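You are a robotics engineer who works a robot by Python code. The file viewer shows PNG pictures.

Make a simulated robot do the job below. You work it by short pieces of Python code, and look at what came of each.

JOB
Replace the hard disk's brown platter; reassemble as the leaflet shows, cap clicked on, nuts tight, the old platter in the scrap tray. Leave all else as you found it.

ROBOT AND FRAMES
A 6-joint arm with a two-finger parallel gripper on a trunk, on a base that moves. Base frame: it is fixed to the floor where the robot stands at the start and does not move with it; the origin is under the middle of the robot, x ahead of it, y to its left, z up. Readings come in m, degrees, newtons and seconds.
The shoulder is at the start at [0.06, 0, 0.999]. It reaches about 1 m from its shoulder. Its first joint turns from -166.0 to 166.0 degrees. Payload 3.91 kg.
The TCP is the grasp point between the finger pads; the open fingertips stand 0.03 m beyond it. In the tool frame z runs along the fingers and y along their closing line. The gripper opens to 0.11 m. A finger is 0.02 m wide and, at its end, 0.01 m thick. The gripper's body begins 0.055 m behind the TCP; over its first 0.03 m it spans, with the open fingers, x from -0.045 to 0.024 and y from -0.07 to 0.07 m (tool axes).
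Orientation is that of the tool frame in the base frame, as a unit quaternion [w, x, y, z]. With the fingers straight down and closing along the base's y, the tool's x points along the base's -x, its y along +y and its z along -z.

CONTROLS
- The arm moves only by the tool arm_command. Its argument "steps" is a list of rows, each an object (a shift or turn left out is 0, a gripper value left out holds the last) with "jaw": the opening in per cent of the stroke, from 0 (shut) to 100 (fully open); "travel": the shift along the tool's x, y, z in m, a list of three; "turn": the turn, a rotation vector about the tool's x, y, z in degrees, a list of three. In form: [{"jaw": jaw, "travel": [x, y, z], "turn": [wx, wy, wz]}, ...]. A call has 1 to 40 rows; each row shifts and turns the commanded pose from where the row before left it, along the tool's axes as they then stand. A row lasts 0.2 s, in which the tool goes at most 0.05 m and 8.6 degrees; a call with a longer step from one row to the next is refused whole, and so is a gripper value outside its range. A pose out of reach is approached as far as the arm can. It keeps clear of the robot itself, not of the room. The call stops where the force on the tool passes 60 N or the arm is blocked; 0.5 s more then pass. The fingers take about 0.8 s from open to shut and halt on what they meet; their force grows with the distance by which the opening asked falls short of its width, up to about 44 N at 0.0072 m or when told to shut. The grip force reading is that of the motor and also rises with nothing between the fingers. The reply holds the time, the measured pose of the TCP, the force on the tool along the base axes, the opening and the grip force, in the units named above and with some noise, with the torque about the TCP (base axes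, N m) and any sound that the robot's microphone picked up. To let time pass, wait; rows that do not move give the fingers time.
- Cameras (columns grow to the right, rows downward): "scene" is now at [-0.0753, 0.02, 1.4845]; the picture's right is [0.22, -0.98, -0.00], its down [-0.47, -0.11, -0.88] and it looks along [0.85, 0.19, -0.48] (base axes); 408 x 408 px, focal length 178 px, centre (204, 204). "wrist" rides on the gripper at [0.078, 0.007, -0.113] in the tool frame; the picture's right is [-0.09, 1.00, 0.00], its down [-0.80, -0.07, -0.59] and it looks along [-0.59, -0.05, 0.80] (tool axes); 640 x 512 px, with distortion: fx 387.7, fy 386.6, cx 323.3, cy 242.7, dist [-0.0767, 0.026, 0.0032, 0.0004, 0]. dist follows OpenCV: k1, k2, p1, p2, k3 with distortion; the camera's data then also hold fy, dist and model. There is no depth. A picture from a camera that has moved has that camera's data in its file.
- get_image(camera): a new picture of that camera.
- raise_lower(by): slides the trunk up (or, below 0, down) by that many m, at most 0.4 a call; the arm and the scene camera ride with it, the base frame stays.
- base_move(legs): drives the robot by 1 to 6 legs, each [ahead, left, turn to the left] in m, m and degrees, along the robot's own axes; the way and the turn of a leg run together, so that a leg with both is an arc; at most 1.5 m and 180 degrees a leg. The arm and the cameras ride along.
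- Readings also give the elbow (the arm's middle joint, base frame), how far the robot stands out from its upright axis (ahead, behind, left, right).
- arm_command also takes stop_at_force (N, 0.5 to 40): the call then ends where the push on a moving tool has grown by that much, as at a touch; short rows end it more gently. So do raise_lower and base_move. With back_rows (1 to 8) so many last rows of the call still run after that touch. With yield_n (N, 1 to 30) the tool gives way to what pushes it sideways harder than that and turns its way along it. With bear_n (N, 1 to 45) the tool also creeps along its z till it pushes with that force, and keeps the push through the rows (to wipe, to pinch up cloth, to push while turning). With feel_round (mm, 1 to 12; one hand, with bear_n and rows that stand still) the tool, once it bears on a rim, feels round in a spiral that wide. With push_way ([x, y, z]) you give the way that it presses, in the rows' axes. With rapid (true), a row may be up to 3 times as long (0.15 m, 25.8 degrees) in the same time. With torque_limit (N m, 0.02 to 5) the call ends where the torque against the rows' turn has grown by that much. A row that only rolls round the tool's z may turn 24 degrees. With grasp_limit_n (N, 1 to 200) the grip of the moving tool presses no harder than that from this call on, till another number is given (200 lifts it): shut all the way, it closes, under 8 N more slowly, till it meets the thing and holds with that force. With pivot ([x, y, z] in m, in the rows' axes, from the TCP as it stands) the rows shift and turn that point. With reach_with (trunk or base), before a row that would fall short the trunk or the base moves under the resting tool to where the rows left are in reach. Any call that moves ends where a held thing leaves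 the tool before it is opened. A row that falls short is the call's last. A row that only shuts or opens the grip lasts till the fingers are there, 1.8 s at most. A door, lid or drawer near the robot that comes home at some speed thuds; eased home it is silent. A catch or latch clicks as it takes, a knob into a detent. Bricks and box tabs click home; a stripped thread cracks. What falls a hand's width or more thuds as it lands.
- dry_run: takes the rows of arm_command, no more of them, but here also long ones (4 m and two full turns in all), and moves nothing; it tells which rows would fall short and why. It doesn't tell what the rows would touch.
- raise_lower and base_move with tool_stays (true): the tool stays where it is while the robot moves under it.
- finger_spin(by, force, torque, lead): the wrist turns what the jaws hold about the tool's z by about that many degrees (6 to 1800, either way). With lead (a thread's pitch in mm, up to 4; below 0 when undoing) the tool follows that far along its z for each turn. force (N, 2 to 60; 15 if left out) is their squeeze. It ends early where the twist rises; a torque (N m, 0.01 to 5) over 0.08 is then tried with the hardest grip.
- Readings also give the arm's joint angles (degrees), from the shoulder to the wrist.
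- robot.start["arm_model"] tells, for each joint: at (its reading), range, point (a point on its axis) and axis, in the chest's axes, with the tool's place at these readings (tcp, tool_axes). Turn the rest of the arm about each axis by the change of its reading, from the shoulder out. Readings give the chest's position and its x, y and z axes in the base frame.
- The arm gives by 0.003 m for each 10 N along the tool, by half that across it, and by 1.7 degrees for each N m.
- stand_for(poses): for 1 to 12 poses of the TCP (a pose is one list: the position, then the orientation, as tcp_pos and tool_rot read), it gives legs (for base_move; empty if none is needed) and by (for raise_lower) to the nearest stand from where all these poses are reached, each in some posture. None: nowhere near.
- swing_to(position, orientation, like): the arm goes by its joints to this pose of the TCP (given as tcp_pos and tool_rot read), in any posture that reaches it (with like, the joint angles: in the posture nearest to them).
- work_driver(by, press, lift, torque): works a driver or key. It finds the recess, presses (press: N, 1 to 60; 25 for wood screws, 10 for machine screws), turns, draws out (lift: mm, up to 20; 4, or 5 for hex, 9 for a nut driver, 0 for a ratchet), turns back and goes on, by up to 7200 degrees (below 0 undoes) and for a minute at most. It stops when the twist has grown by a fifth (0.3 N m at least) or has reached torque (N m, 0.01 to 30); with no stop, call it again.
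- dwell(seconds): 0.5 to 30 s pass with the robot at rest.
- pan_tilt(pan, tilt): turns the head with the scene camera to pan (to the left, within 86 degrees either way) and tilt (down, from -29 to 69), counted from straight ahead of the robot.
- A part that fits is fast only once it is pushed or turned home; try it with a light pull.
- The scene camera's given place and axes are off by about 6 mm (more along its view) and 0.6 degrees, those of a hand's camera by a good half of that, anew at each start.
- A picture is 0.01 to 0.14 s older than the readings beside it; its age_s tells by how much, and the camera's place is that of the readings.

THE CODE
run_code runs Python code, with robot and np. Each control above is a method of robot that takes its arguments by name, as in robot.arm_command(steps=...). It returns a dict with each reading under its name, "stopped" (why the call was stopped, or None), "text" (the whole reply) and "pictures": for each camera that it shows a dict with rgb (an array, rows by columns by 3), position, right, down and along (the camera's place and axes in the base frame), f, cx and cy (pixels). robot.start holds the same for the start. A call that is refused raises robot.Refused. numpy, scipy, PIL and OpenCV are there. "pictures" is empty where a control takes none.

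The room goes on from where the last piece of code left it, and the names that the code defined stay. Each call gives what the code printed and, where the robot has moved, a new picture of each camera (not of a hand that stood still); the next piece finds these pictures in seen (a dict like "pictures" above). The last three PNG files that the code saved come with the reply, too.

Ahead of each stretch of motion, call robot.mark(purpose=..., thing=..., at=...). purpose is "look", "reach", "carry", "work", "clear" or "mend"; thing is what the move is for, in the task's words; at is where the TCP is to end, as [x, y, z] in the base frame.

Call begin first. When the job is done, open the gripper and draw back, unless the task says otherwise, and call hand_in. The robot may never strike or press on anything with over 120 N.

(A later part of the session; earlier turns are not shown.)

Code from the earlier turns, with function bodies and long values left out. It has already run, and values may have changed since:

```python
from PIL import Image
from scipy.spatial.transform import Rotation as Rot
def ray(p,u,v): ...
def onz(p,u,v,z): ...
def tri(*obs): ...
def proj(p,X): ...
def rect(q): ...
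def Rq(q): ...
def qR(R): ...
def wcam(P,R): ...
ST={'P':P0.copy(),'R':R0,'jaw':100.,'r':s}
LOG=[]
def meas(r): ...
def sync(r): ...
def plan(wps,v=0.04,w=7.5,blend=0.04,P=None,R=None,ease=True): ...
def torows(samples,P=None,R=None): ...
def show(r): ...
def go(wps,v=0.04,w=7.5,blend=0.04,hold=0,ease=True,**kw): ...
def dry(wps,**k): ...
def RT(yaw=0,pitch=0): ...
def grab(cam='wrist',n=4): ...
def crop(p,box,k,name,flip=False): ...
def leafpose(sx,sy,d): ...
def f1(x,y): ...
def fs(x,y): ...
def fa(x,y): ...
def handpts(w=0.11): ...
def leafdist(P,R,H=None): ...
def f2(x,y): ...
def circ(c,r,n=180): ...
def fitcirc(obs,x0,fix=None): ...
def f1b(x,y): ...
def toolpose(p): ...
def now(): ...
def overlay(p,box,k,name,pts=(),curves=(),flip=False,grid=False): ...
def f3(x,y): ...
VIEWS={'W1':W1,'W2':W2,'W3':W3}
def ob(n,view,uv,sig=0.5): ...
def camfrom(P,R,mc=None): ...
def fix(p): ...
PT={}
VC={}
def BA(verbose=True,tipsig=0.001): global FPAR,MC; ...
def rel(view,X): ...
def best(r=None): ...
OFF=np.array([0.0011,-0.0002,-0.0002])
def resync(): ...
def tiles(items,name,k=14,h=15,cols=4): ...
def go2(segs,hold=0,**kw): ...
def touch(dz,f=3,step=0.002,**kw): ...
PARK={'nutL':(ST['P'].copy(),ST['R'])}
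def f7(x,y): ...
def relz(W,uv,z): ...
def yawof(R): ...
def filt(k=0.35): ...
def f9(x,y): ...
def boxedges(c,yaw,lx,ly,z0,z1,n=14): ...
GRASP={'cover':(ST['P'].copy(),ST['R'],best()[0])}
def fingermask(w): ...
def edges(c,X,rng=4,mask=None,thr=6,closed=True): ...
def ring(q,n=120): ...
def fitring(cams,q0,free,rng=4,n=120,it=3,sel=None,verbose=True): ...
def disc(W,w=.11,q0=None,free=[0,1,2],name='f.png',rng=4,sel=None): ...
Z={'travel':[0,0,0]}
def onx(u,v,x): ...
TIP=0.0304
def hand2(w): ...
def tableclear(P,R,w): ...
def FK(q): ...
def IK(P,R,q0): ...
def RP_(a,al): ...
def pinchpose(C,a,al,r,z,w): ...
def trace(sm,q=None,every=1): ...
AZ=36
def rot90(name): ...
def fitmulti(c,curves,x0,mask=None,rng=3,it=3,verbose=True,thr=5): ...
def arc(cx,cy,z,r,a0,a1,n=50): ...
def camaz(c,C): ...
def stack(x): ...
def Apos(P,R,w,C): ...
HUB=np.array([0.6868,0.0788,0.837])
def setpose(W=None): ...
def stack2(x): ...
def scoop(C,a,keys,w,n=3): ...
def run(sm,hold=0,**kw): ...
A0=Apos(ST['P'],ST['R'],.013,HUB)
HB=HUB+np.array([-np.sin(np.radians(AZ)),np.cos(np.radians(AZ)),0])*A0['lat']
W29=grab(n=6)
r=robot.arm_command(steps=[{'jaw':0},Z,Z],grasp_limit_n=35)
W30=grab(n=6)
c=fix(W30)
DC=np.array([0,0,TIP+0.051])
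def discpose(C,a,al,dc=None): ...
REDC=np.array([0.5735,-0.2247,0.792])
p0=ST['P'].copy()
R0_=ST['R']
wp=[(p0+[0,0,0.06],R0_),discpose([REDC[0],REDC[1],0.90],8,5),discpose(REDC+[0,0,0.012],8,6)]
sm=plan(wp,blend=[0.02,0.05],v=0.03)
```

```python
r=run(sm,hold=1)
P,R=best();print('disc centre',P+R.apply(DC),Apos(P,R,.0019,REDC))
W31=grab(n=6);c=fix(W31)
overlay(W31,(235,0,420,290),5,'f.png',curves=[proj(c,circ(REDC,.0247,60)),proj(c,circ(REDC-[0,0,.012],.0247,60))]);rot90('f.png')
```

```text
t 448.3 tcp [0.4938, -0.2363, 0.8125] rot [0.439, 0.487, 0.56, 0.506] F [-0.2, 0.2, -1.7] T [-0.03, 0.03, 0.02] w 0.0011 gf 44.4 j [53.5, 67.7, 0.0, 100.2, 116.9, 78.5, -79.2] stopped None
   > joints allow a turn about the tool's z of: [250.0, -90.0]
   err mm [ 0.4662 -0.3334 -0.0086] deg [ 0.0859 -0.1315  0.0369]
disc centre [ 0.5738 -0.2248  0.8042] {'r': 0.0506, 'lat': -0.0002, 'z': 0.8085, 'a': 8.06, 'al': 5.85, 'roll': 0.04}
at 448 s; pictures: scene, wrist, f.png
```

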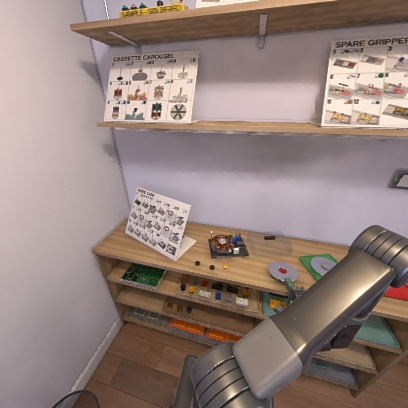

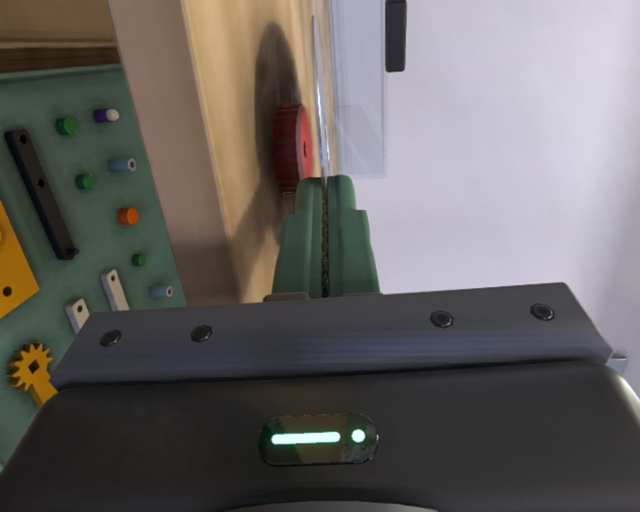

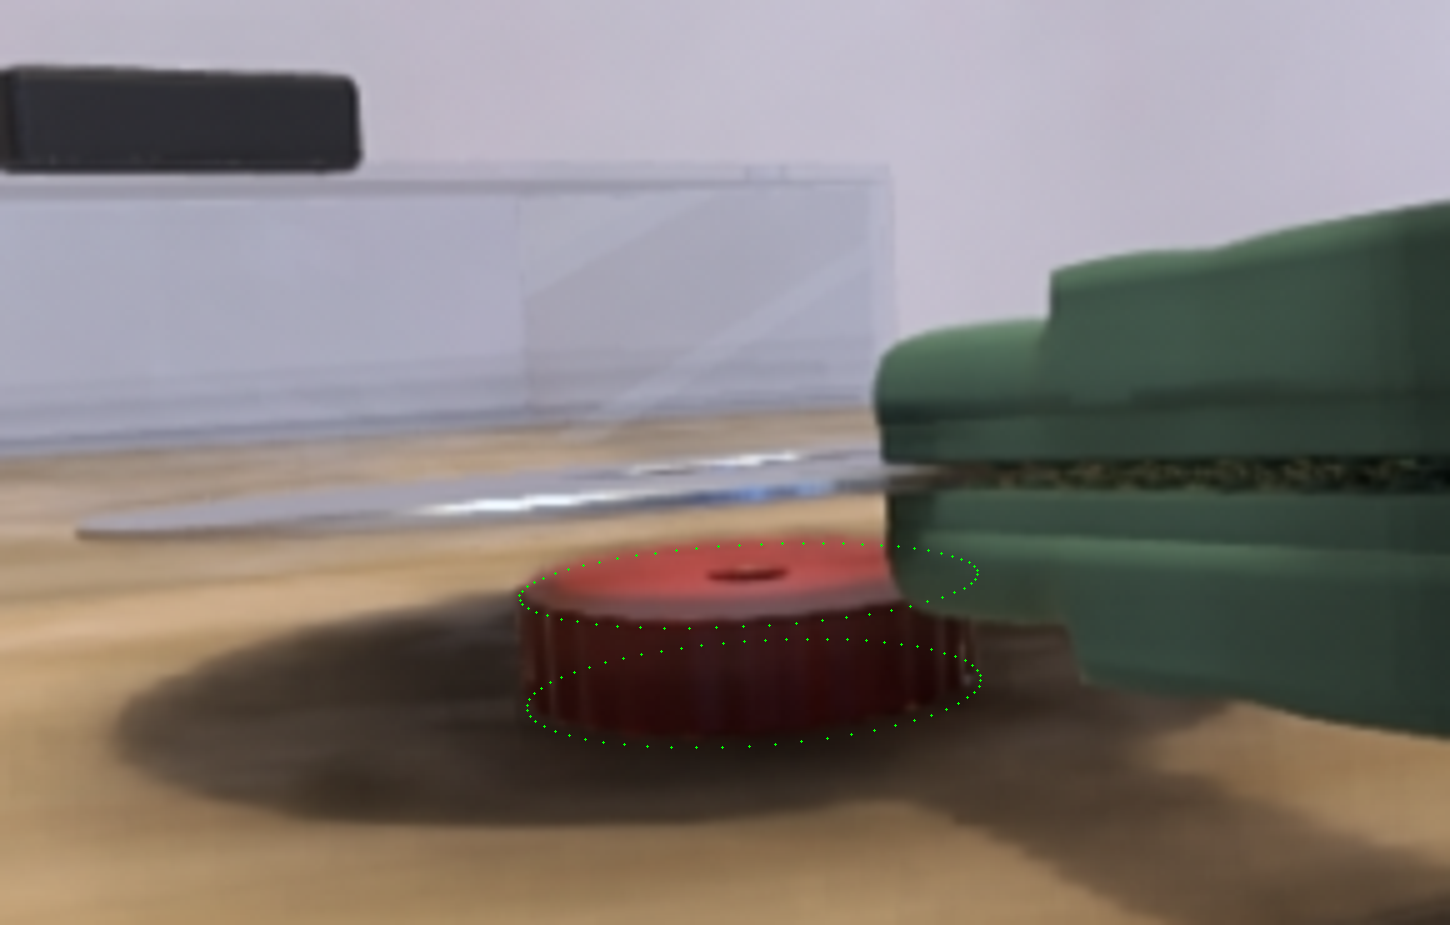

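```python
r=go([(ST['P']-[0,0,0.0078],ST['R'])],v=0.0026,ease=False,stop_at_force=2.5)
PARK['top']=(ST['P'].copy(),ST['R'],best()[0])
robot.mark(purpose='clear',thing='top platter',at=[float(x) for x in ST['P']+[-0.03,0,0.01]])
r=robot.arm_command(steps=[{'jaw':7.0},Z]);ST['jaw']=7.;show(r);ST['r']=r
W32=grab(n=4)
f8=np.array([np.cos(np.radians(8)),np.sin(np.radians(8)),0])
r=go([(ST['P']-f8*0.022,ST['R'])],v=0.004,hold=1)
W33=grab(n=4)
a=overlay(W32,(255,0,380,260),5,None);b=overlay(W33,(255,0,380,260),5,None)
Image.fromarray(np.hstack([b,a])).rotate(90,expand=True).save('f.png')
```

```text
t 449.4 tcp [0.4932, -0.2369, 0.8042] rot [0.439, 0.487, 0.56, 0.506] F [-0.1, -0.5, -0.1] T [0.01, 0.07, -0.02] w 0.0011 gf 44.0 j [53.6, 68.9, 0.0, 99.7, 116.8, 78.8, -79.8] stopped None
   > joints allow a turn about the tool's z of: [250.0, -90.0]
   err mm [-0.1338 -0.9334 -0.5086] deg [ 0.0859 -0.1315  0.0369]
t 450.6 tcp [0.4936, -0.2367, 0.8044] rot [0.438, 0.487, 0.561, 0.506] F [-0.8, 0.0, -0.1] T [0.01, -0.01, 0.05] w 0.0074 gf 0.3 j [53.6, 68.8, 0.0, 99.7, 116.9, 78.7, -79.6] stopped None
   > mean force: [-0.12, 0.36, -0.2]
   > joints allow a turn about the tool's z of: [250.0, -90.0]
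t 452.6 tcp [0.4708, -0.2394, 0.8035] rot [0.438, 0.487, 0.561, 0.506] F [-0.2, 0.3, -0.4] T [-0.01, 0.02, 0.0] w 0.0074 gf 0.2 j [56.4, 69.0, 0.0, 101.1, 114.3, 79.9, -81.0] stopped None
   > joints allow a turn about the tool's z of: [250.0, -90.0]
   err mm [-0.7479 -0.3716 -1.2086] deg [ 0.0839 -0.0169  0.1507]
at 453 s; pictures: scene, wrist, f.png
```

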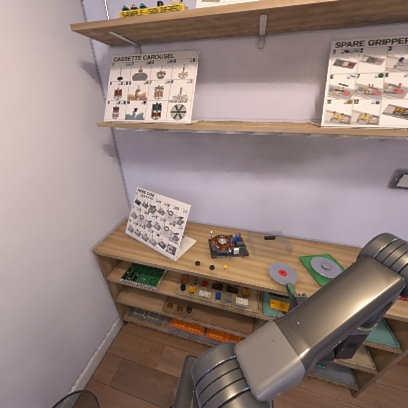

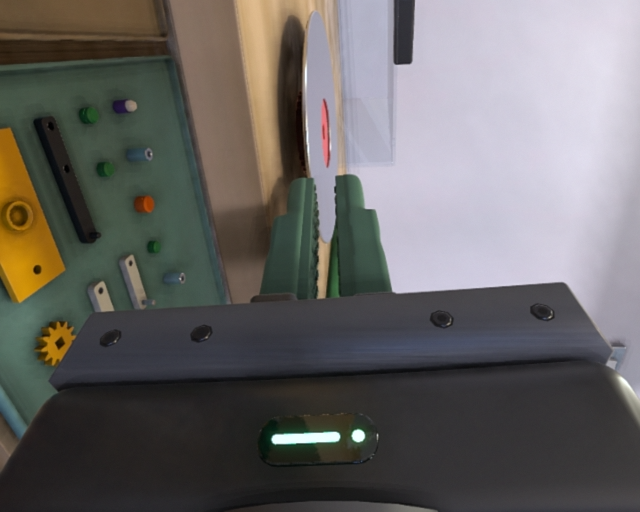

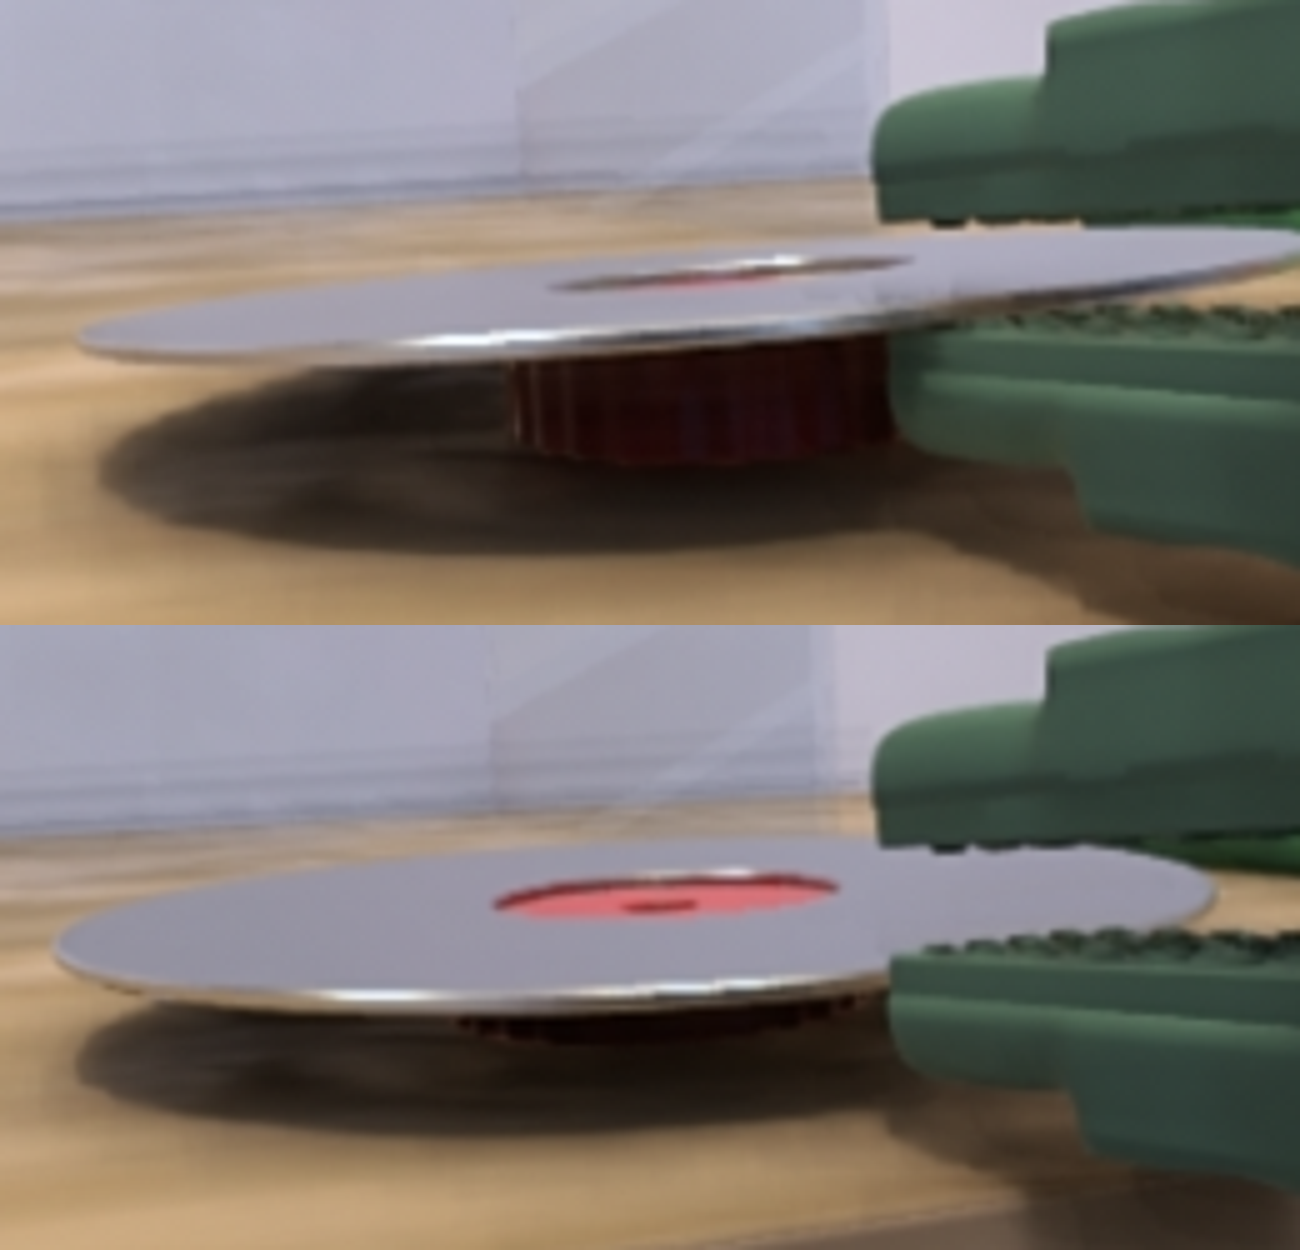

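```python
ob('greenA','W19',(270+379/7-.5,150+598/7-.5),0.6);ob('greenA','W9',f9(256,392),0.8)
ob('greenB','W18',(250+387/6-.5,90+717/6-.5),0.6);ob('greenB','W9',f9(208,360),0.8);ob('greenB','W19',(270+307/7-.5,150+645/7-.5),0.6)
ob('greenC','W18',(250+602/6-.5,90+834/6-.5),0.6);ob('greenC','W9',f9(199,555),0.8)
BA(False)
for n in('greenA','greenB','greenC','cap'): print(n,PT[n])
c=VC['W18']
for z in(0.832,0.834):
    a=[onz(c,250+x/6-.5,90+y/6-.5,z) for x,y in[(600,352),(935,422),(590,522),(700,523),(180,325),(337,340),(157,482),(320,498)]]
    d1=a[1]-a[0];d2=a[3]-a[2];d3=a[5]-a[4];d4=a[7]-a[6]
    print(z,[np.degrees(np.arctan2(d[1],d[0])).round(1) for d in(d1,d2,d3,d4)],np.linalg.norm(a[4]-a[6]))
PIV=np.array([PT['cap'][0],PT['cap'][1],0.835])
RA_=RT(-27)
setpose();ST['P']=ST['P']+OFF*0.5
hp=np.array([PIV[0],PIV[1],0])+OFF
wp=[(ST['P']-f8*0.005+[0,0,0.10],RP_(8,15),10),(np.array([0.62,-0.12,0.94]),RP_(40,55),22),(hp+[0,0,0.93],RA_,30),(hp+[0,0,0.89],RA_,30)]
sm=plan(wp,blend=[0.05,0.05,0.025]);trace(sm,every=2);print(robot.dry_run(steps=torows(sm))['text'])
```

```text
mount mm [ 6.676  -0.1183 -4.7124] deg [ 0.0519 -0.4767  0.1924] sd [0.5213 0.333  0.9069] [0.0914 0.1556 0.0807] finger [0.0095 0.0304 0.001 ] rms 0.5793302549808653
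greenA [0.7618 0.0311 0.8223]
greenB [0.7674 0.0306 0.8257]
greenC [0.7531 0.0512 0.8275]
cap [0.7475 0.0012 0.8495]
0.832 [np.float64(144.3), np.float64(156.0), np.float64(150.4), np.float64(150.0)] 0.015008852986911134
0.834 [np.float64(144.3), np.float64(156.0), np.float64(150.4), np.float64(150.0)] 0.014847395868057868
[ 56.  64.   0. 103. 113.  77. -78.] tips [ 0.5007 -0.2357  0.8257] [ 0.4995 -0.2359  0.8174] leaf 0.493
[ 53.  47.   0. 105. 106.  62. -63.] tips [ 0.5091 -0.2257  0.8927] [ 0.5057 -0.2264  0.8815] leaf 0.486
[ 42.  40.   0. 100.  92.  49. -45.] tips [ 0.5476 -0.19    0.9081] [ 0.5408 -0.193   0.8945] leaf 0.437
[ 30.  37.   0.  92.  71.  42. -22.] tips [ 0.5877 -0.1528  0.9139] [ 0.5772 -0.1591  0.8992] leaf 0.386
[20. 38.  0. 83. 48. 44.  2.] tips [ 0.6269 -0.1155  0.9187] [ 0.6129 -0.1264  0.9044] leaf 0.339
[11. 42.  0. 74. 29. 50. 18.] tips [ 0.6665 -0.0758  0.9166] [ 0.6503 -0.0923  0.9046] leaf 0.297
[ 3. 48.  0. 63. 14. 59. 28.] tips [ 0.7056 -0.0355  0.9089] [ 0.6888 -0.0579  0.9012] leaf 0.238
[-4. 56.  0. 49.  3. 73. 32.] tips [0.7442 0.0038 0.9011] [ 0.7285 -0.0242  0.8991] leaf 0.188
[-6. 62.  0. 45.  0. 73. 32.] tips [0.7561 0.0157 0.8594] [ 0.7411 -0.0137  0.8594] leaf 0.172
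every row is in reach
at 453 s; pictures: scene, wrist
```

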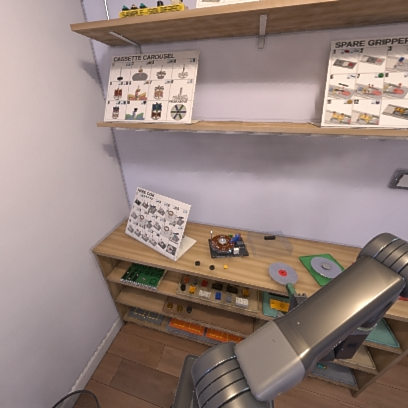

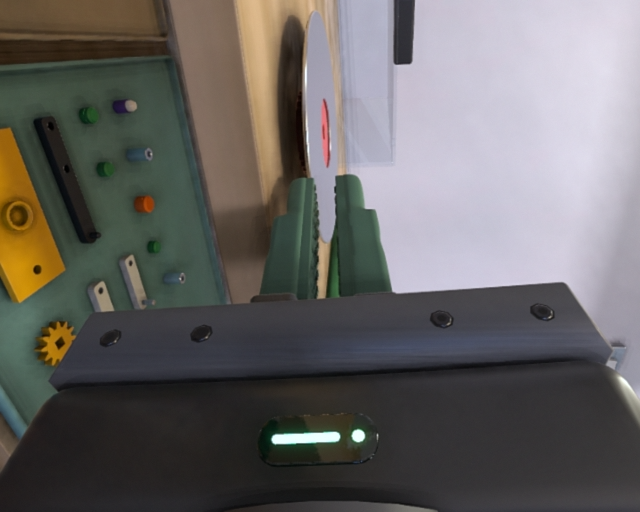

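```python
RA_=RT(-29.8)
wp=[(ST['P']-f8*0.008+[0,0,0.10],RP_(8,15),10),(np.array([0.62,-0.12,0.94]),RP_(40,55),22),(hp+[0,0,0.93],RA_,29),(hp+[0,0,0.89],RA_,29)]
robot.mark(purpose='reach',thing='top head arm',at=[float(PIV[0]),float(PIV[1]),0.858])
r=go(wp,blend=[0.05,0.05,0.025],hold=1,grasp_limit_n=200)
W34=grab(n=6);c=fix(W34);VIEWS['W34']=W34;Pc,Rc=toolpose(W34);print(Pc-ST['P'],np.degrees((Rc*RA_.inv()).as_rotvec()))
overlay(W34,(250,0,400,240),5.5,'f.png',curves=[proj(c,circ(PIV,.012,60))])
crop(W34,(290,130,360,200),14,'g.png')
```

```text
t 456.5 tcp [0.7504, 0.003, 0.8904] rot [-0.001, 0.26, 0.966, -0.001] F [0.6, 0.1, 0.7] T [-0.01, 0.0, -0.01] w 0.0314 gf 0.2 j [-5.6, 61.5, 0.0, 45.0, 0.0, 73.5, 35.8] stopped None
   > joints allow a turn about the tool's z of: [130.0, -200.0]
   err mm [1.8133 2.0005 0.6   ] deg [-0.0812  0.1402 -0.3285]
[0.0014 0.0009 0.0017] [ 0.0031  0.0449 -0.341 ]
at 457 s; pictures: scene, wrist, f.png, g.png
```

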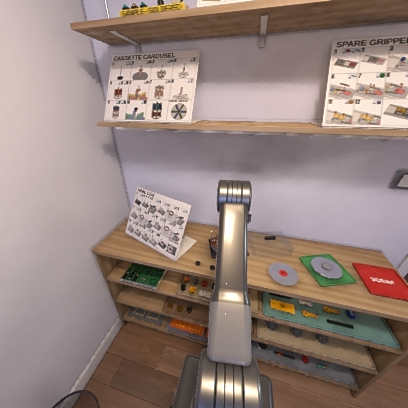

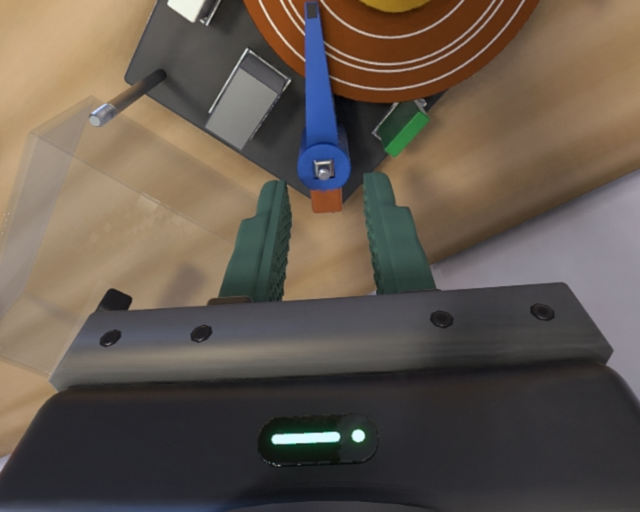

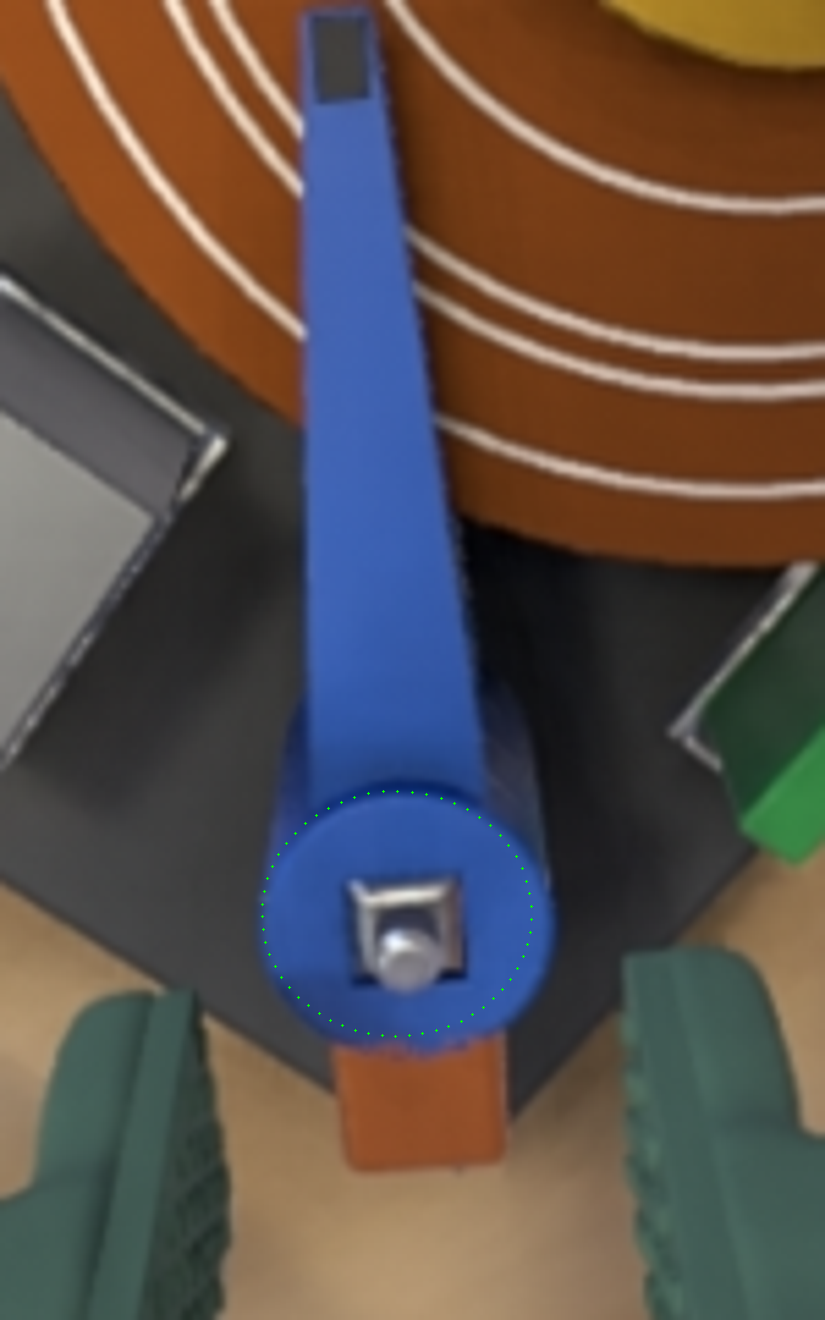

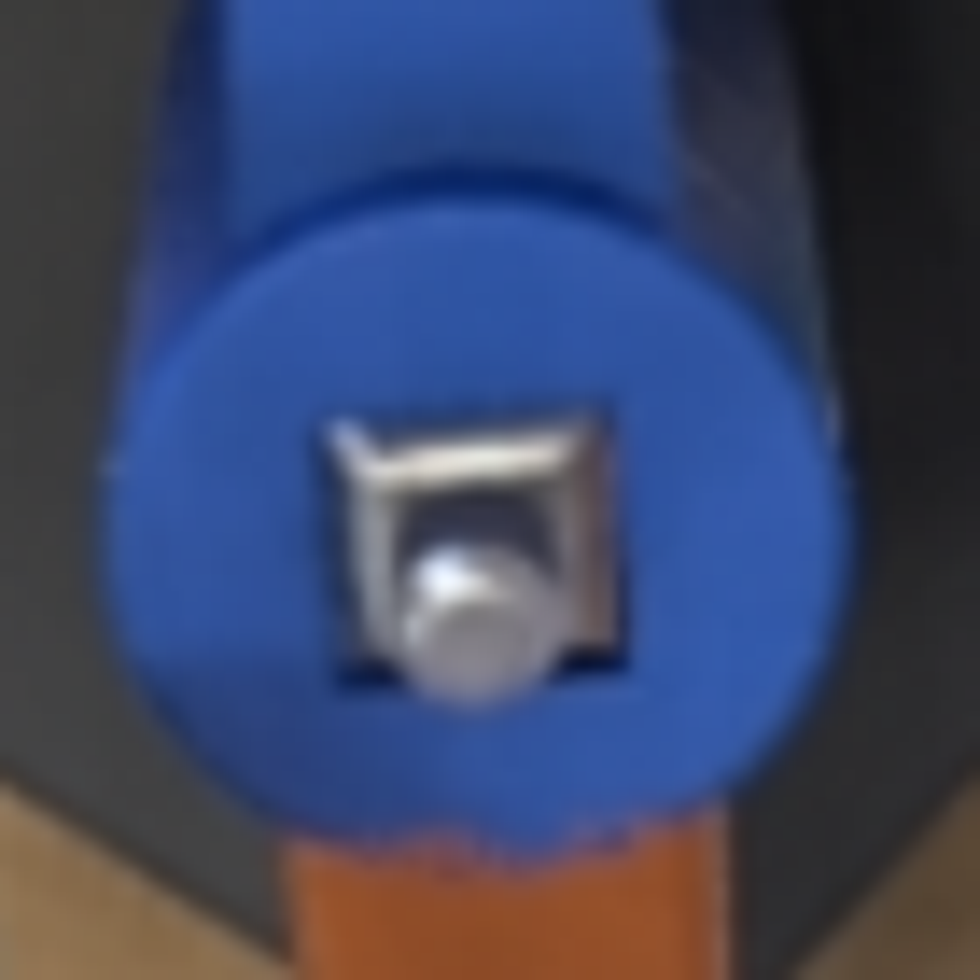

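```python
azc=camaz(c,PIV)
def hubc(x): return [arc(x[0],x[1],0.836,x[2],azc+45,azc+140,30),arc(x[0],x[1],0.836,x[2],azc-140,azc-45,30),arc(x[0],x[1],0.836,x[2],azc-25,azc+25,15)]
X=onz(c,323.5,168.8,0.836);x=fitmulti(c,hubc,[X[0],X[1],.013],rng=2,thr=3);print(X)
head=onz(c,250+341/5.5-.5,57/5.5-.5,0.833);d=head-X;print('arm dir',np.degrees(np.arctan2(d[1],d[0])),np.linalg.norm(d))
d=np.array([x[0],x[1],0.836])-Pc;print(d)
AG=ST['P']+d+[0,0,TIP-0.0072]
r=go([(ST['P']+[d[0],d[1],-0.012],RA_),(AG,RA_)],v=0.012,blend=0.006,hold=1)
W35=grab(n=6);tc=camfrom(np.zeros(3),Rot.identity())
overlay(W35,(270,150,390,260),8,'f.png',proj(tc,[[0,0,TIP-.0072]]),[proj(tc,circ([0,0,TIP-.0072],0.013,60))]);print(best()[0])
```

```text
fit [0.7487 0.0014 0.013 ] sd [0.05 0.05 0.04] n [30, 30, 15] med 0.1
[0.7487 0.0015 0.836 ]
arm dir 148.58179929270955 0.06921486491216401
[-0.0013 -0.0005 -0.0555]
t 457.6 tcp [0.7483, 0.0006, 0.8589] rot [-0.001, 0.26, 0.966, -0.001] F [-0.1, -0.2, 0.0] T [0.0, 0.0, 0.02] w 0.0314 gf 0.0 j [-5.6, 63.5, 0.0, 46.5, 0.0, 70.0, 35.8] stopped None
   > joints allow a turn about the tool's z of: [130.0, -200.0]
   err mm [0.9638 0.1452 1.447 ] deg [-0.0812  0.1402 -0.3285]
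[0.7487 0.0011 0.8589]
at 458 s; pictures: scene, wrist, f.png
```

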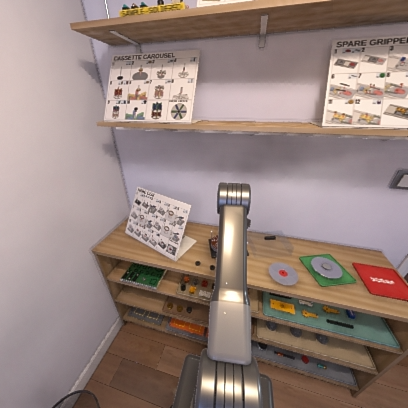

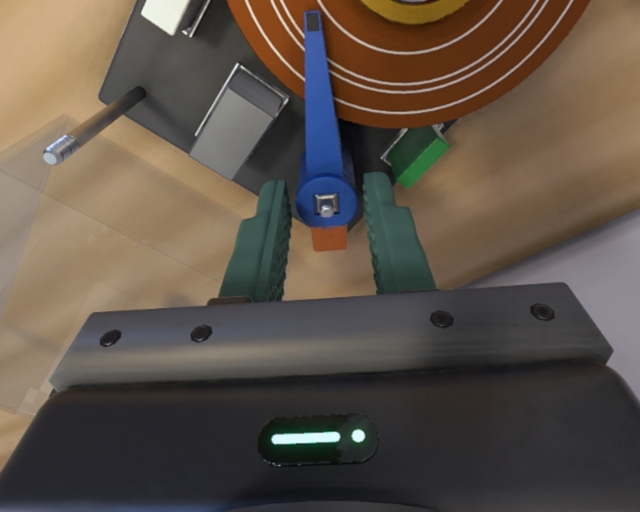

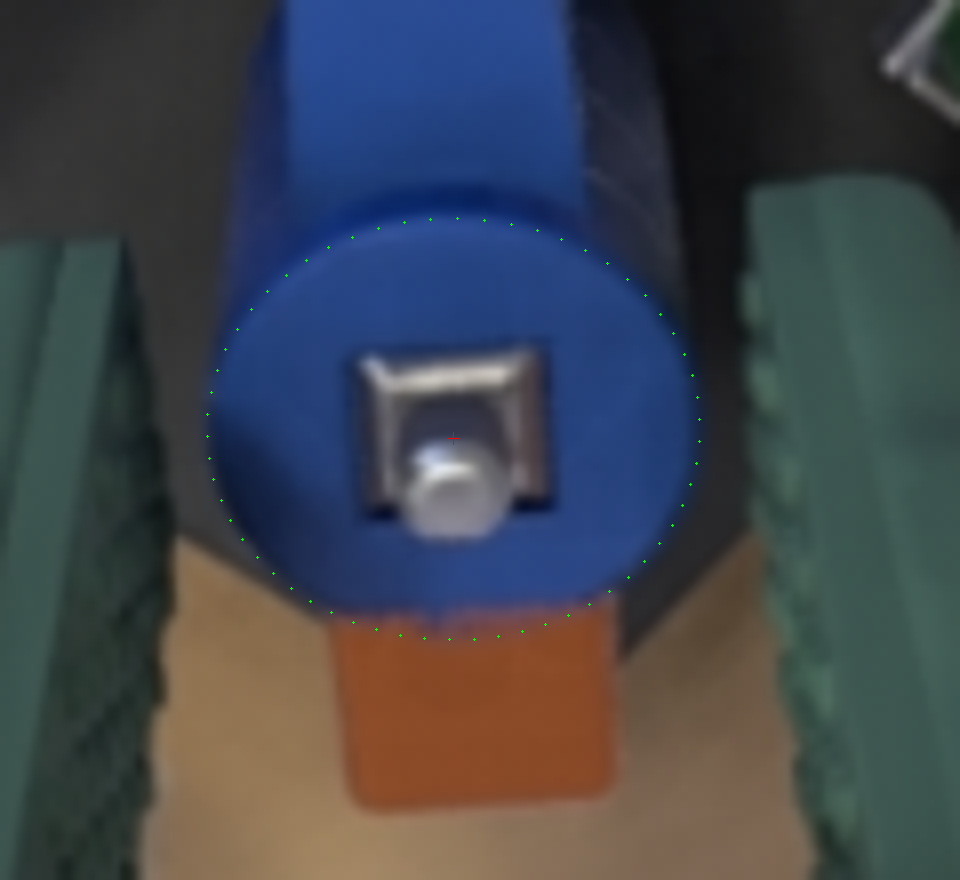

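```python
robot.mark(purpose='carry',thing='top head arm',at=[0.781,-0.115,0.874])
r=robot.arm_command(steps=[{'jaw':0},Z,Z],grasp_limit_n=30);ST['jaw']=0.;show(r);ST['r']=r
W36=grab(n=6);GRASP['arm']=(ST['P'].copy(),ST['R'],best()[0],best()[1])
p0=ST['P'].copy()
r=go([(p0+[0,0,0.021],RA_)],v=0.0035,stop_at_force=8)
W37=grab(n=6)
a=overlay(W36,(270,0,390,260),4,None);b=overlay(W37,(270,0,390,260),4,None);Image.fromarray(np.hstack([a,b])).save('f.png')
if not r['stopped']:
    PA_=np.array([0.781,-0.115,0])
    r=go([(p0+[0,0,0.05],RA_),(PA_+[0,0,0.908],RA_),(PA_+[0,0,0.881],RA_)],blend=[0.015,0.02],v=0.03)
```

```text
t 459.2 tcp [0.7482, 0.0007, 0.8591] rot [-0.002, 0.26, 0.966, 0.0] F [0.7, 0.2, -0.2] T [0.01, 0.0, -0.01] w 0.0248 gf 26.6 j [-5.6, 63.5, 0.0, 46.4, 0.1, 70.1, 35.7] stopped None
   > mean force: [-0.12, 0.02, 0.01]
   > joints allow a turn about the tool's z of: [130.0, -200.0]
t 461.2 tcp [0.7489, 0.0004, 0.8803] rot [-0.002, 0.26, 0.966, 0.0] F [0.5, -0.4, -0.1] T [0.01, -0.01, 0.0] w 0.0248 gf 26.8 j [-5.5, 62.1, 0.0, 45.7, 0.1, 72.3, 35.7] stopped None
   > joints allow a turn about the tool's z of: [130.0, -200.0]
   err mm [ 1.5638 -0.0548  1.847 ] deg [ 0.0589  0.2214 -0.3285]
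t 462.9 tcp [0.7824, -0.1144, 0.8824] rot [-0.002, 0.26, 0.966, 0.0] F [0.1, 0.2, -0.9] T [-0.01, -0.01, -0.02] w 0.0248 gf 26.8 j [3.9, 68.4, 0.0, 32.1, 0.0, 79.6, 26.2] stopped None
   > joints allow a turn about the tool's z of: [140.0, -190.0]
   err mm [1.4 0.6 1.4] deg [ 0.0589  0.2214 -0.3285]
at 463 s; pictures: scene, wrist, f.png
```

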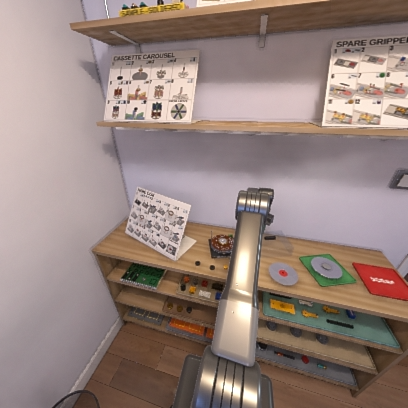

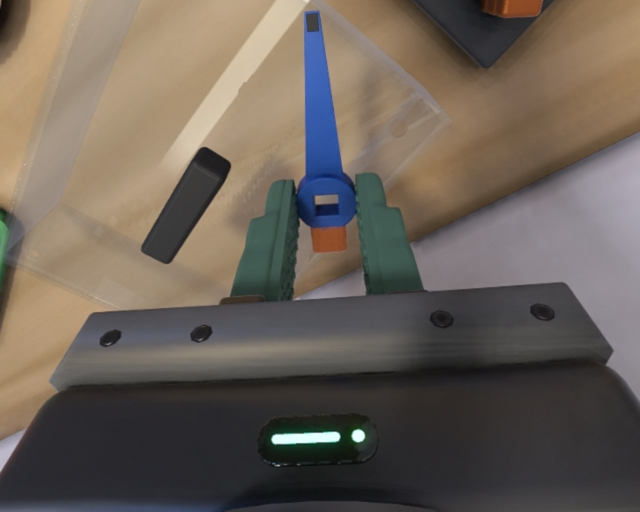

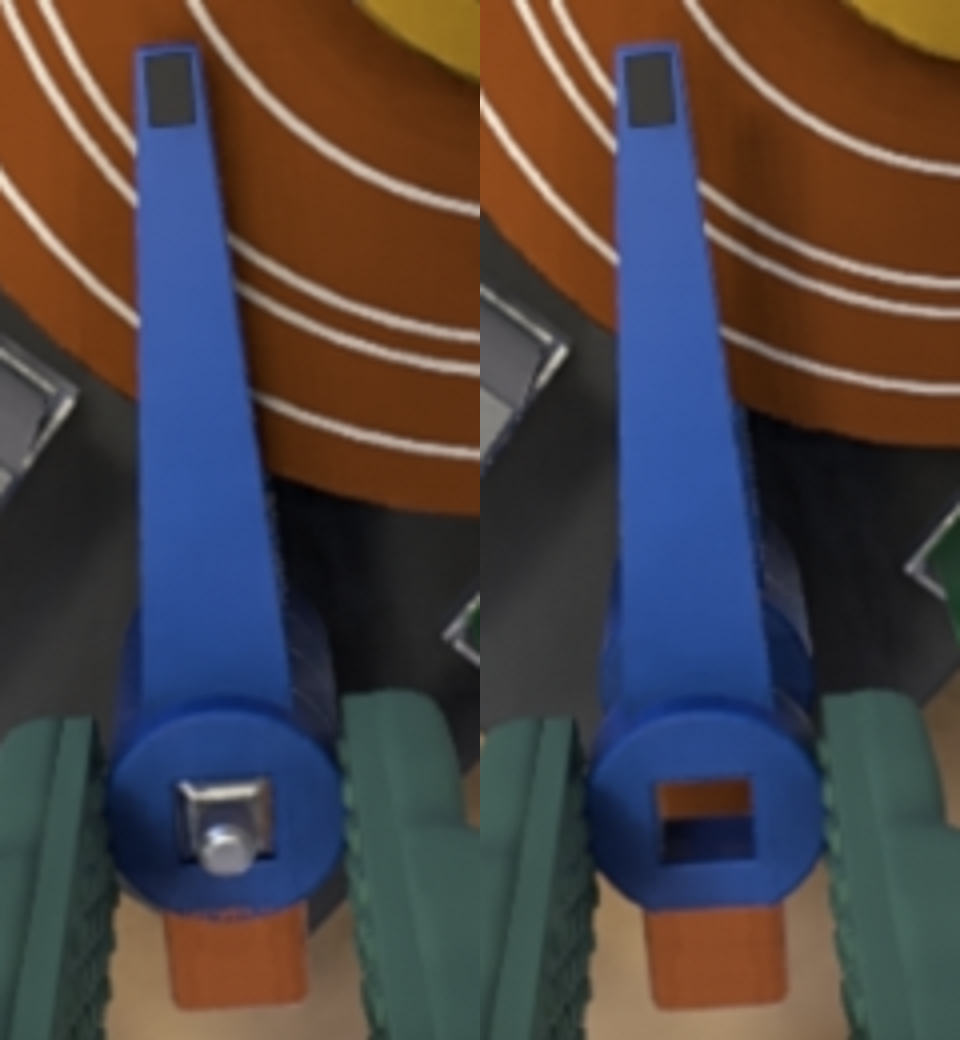

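```python
P,R=best();ST['P']=P+OFF
r=touch(0.014,2.5)
PARK['arm']=(ST['P'].copy(),ST['R'],best()[0])
robot.mark(purpose='clear',thing='top head arm',at=[0.781,-0.115,0.91])
r=robot.arm_command(steps=[{'jaw':30},Z]);ST['jaw']=30.
W38=grab(n=3)
robot.mark(purpose='reach',thing='spacer ring',at=[float(HUB[0]),float(HUB[1]),0.86])
hp=np.array([HUB[0],HUB[1],0])+OFF;RS_=RT(-30)
r=go([(ST['P']+[0,0,0.05],RA_,30),(hp+[0,0,0.925],RS_,55),(hp+[0,0,0.888],RS_,55)],blend=[0.025,0.025],hold=1)
W39=grab(n=6);c=fix(W39);Pc,Rc=toolpose(W39)
q,E=fitring([(c,fingermask(.06))],[HUB[0],HUB[1],0.835,0.025],[0,1,3],rng=3,sel=lambda a:abs((a-camaz(c,HUB)+180)%360-180)>70)
overlay(W39,(240,90,410,250),6,'f.png',curves=[proj(c,ring(q,90))])
crop(W38,(250,0,400,270),3,'g.png')
```

```text
t 464.9 tcp [0.7825, -0.1133, 0.8729] rot [-0.002, 0.26, 0.966, 0.0] F [0.2, -1.4, 0.8] T [0.0, 0.01, 0.0] w 0.0248 gf 27.2 j [3.9, 68.9, 0.0, 32.7, 0.0, 78.5, 26.3] stopped stopped in row 7: the force on the tool changed by as much as was asked; the commanded pose now lies on the row's line, as far along as the tool got
   > joints allow a turn about the tool's z of: [140.0, -190.0]
   > stopped in row 7: the force on the tool changed by as much as was asked; the commanded pose now lies on the row's line, as far along as the tool got
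   cam pose [ 0.7818 -0.1142  0.8717] cmd [ 0.7828 -0.1145  0.8721]
t 468.6 tcp [0.6879, 0.0791, 0.8891] rot [0.002, 0.261, 0.965, -0.001] F [0.2, -0.1, -0.4] T [0.02, 0.01, -0.03] w 0.0607 gf 0.1 j [-13.1, 54.3, 0.0, 60.2, -0.3, 65.2, 43.5] stopped None
   > joints allow a turn about the tool's z of: [130.0, -210.0]
   err mm [0.  0.5 1.3] deg [-0.1701 -0.1918 -0.2689]
ring [0.6884 0.0787 0.835  0.0259] n 73 med 0.09
at 469 s; pictures: scene, wrist, f.png, g.png
```

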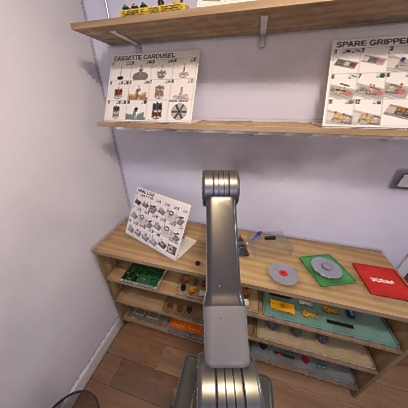

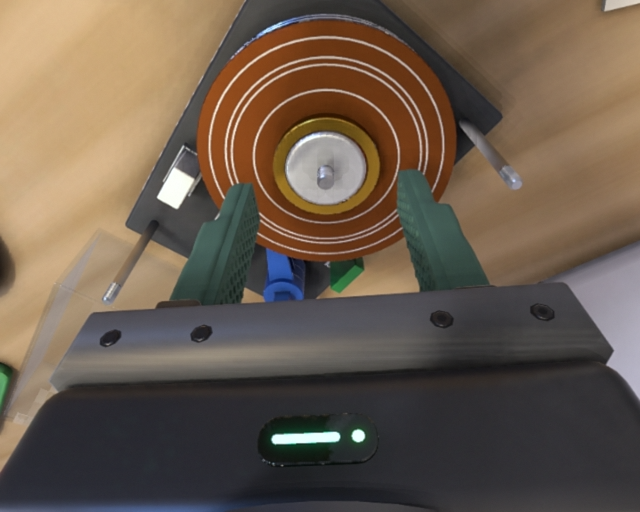

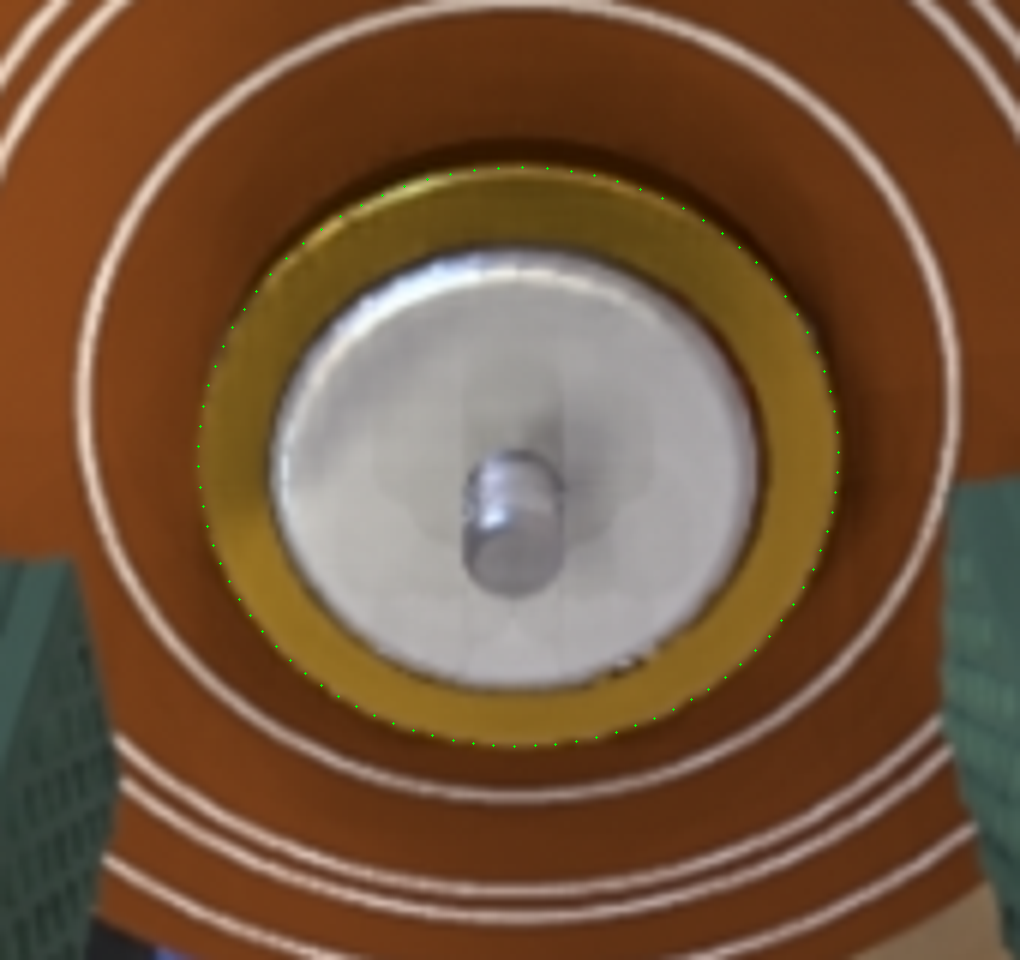

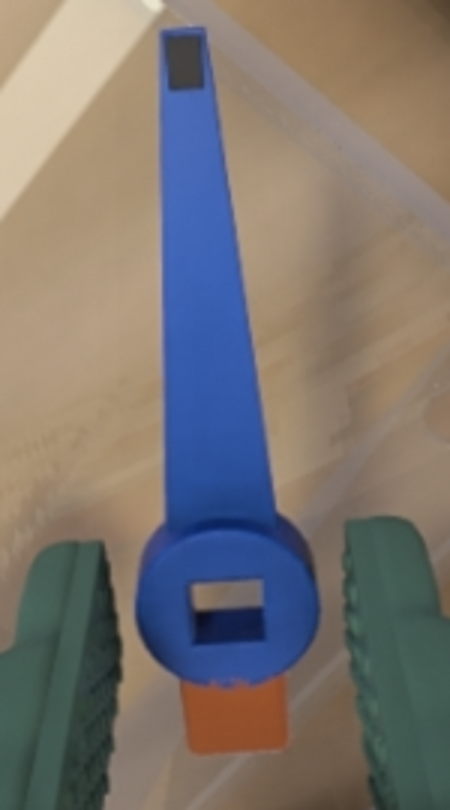

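```python
d=np.array([q[0],q[1],0])-Pc;zb=best()[0][2]
SG=ST['P']+[d[0],d[1],0.8292+TIP-zb];print(d,SG)
r=go([(ST['P']+[d[0],d[1],-0.012],RS_),(SG,RS_)],v=0.012,blend=0.006)
robot.mark(purpose='carry',thing='spacer ring',at=[0.612,-0.115,0.813])
r=robot.arm_command(steps=[{'jaw':0},Z,Z],grasp_limit_n=25);ST['jaw']=0.;show(r);ST['r']=r
W40=grab(n=6);GRASP['spacer']=(ST['P'].copy(),ST['R'],best()[0],best()[1]);print(GRASP['spacer'][2])
p0=ST['P'].copy()
r=go([(p0+[0,0,0.014],RS_)],v=0.0035,stop_at_force=8)
W41=grab(n=6)
a=overlay(W40,(240,120,410,280),4,None);b=overlay(W41,(240,120,410,280),4,None);Image.fromarray(np.hstack([a,b])).save('f.png')
if not r['stopped']:
    PS_=np.array([0.612,-0.115,0])
    r=go([(p0+[0,0,0.06],RS_),(PS_+[0,0,0.92],RS_),(PS_+[0,0,0.819],RS_)],blend=[0.025,0.035],v=0.035)
    P,R=best();ST['P']=P+OFF
    r=touch(0.014,2.5)
    PARK['spacer']=(ST['P'].copy(),ST['R'],best()[0])
```

```text
[-0.0005  0.0003 -0.8896] [0.6874 0.0789 0.858 ]
t 469.7 tcp [0.6857, 0.0796, 0.8586] rot [0.002, 0.261, 0.965, -0.001] F [-0.3, -0.3, -1.5] T [-0.02, -0.02, -0.01] w 0.0607 gf 0.0 j [-13.2, 56.4, 0.0, 61.6, -0.3, 61.8, 43.5] stopped None
   > joints allow a turn about the tool's z of: [130.0, -210.0]
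   err mm [-1.6635  0.6935  0.5519] deg [-0.1701 -0.1918 -0.2689]
t 471.2 tcp [0.6857, 0.08, 0.8583] rot [0.001, 0.261, 0.965, -0.002] F [0.0, 0.8, -0.7] T [0.01, 0.02, 0.02] w 0.0509 gf 25.7 j [-13.2, 56.6, 0.0, 61.4, -0.2, 62.0, 43.5] stopped None
   > mean force: [-0.04, 0.67, -0.08]
   > joints allow a turn about the tool's z of: [130.0, -210.0]
[0.6861 0.0789 0.8581]
t 472.7 tcp [0.6863, 0.0792, 0.8715] rot [0.001, 0.26, 0.966, -0.003] F [-0.4, -0.1, -0.8] T [-0.02, 0.01, 0.01] w 0.0509 gf 26.2 j [-13.2, 55.6, 0.0, 60.9, -0.3, 63.6, 43.6] stopped None
   > joints allow a turn about the tool's z of: [130.0, -210.0]
   err mm [-1.0635  0.2935 -0.5481] deg [-0.3616 -0.0217 -0.1285]
t 475.4 tcp [0.61, -0.1159, 0.8191] rot [0.001, 0.261, 0.965, -0.001] F [-0.3, -0.5, -0.7] T [-0.02, 0.01, -0.01] w 0.0509 gf 25.8 j [5.3, 53.3, 0.0, 76.9, -0.1, 49.7, 25.0] stopped None
   > joints allow a turn about the tool's z of: [140.0, -190.0]
   err mm [-2.  -0.9  0.1] deg [-0.1404 -0.0811 -0.2689]
t 477.2 tcp [0.6107, -0.1156, 0.8104] rot [0.001, 0.261, 0.965, -0.001] F [0.0, -0.1, -0.7] T [0.0, -0.02, 0.0] w 0.0509 gf 26.1 j [5.2, 54.2, 0.0, 76.9, -0.1, 48.8, 25.0] stopped stopped in row 7: the force on the tool changed by as much as was asked; the commanded pose now lies on the row's line, as far along as the tool got
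   > joints allow a turn about the tool's z of: [140.0, -190.0]
   > stopped in row 7: the force on the tool changed by as much as was asked; the commanded pose now lies on the row's line, as far along as the tool got
   cam pose [ 0.6113 -0.1161  0.8102] cmd [ 0.6112 -0.1169  0.8101]
at 477 s; pictures: scene, wrist, f.png
```

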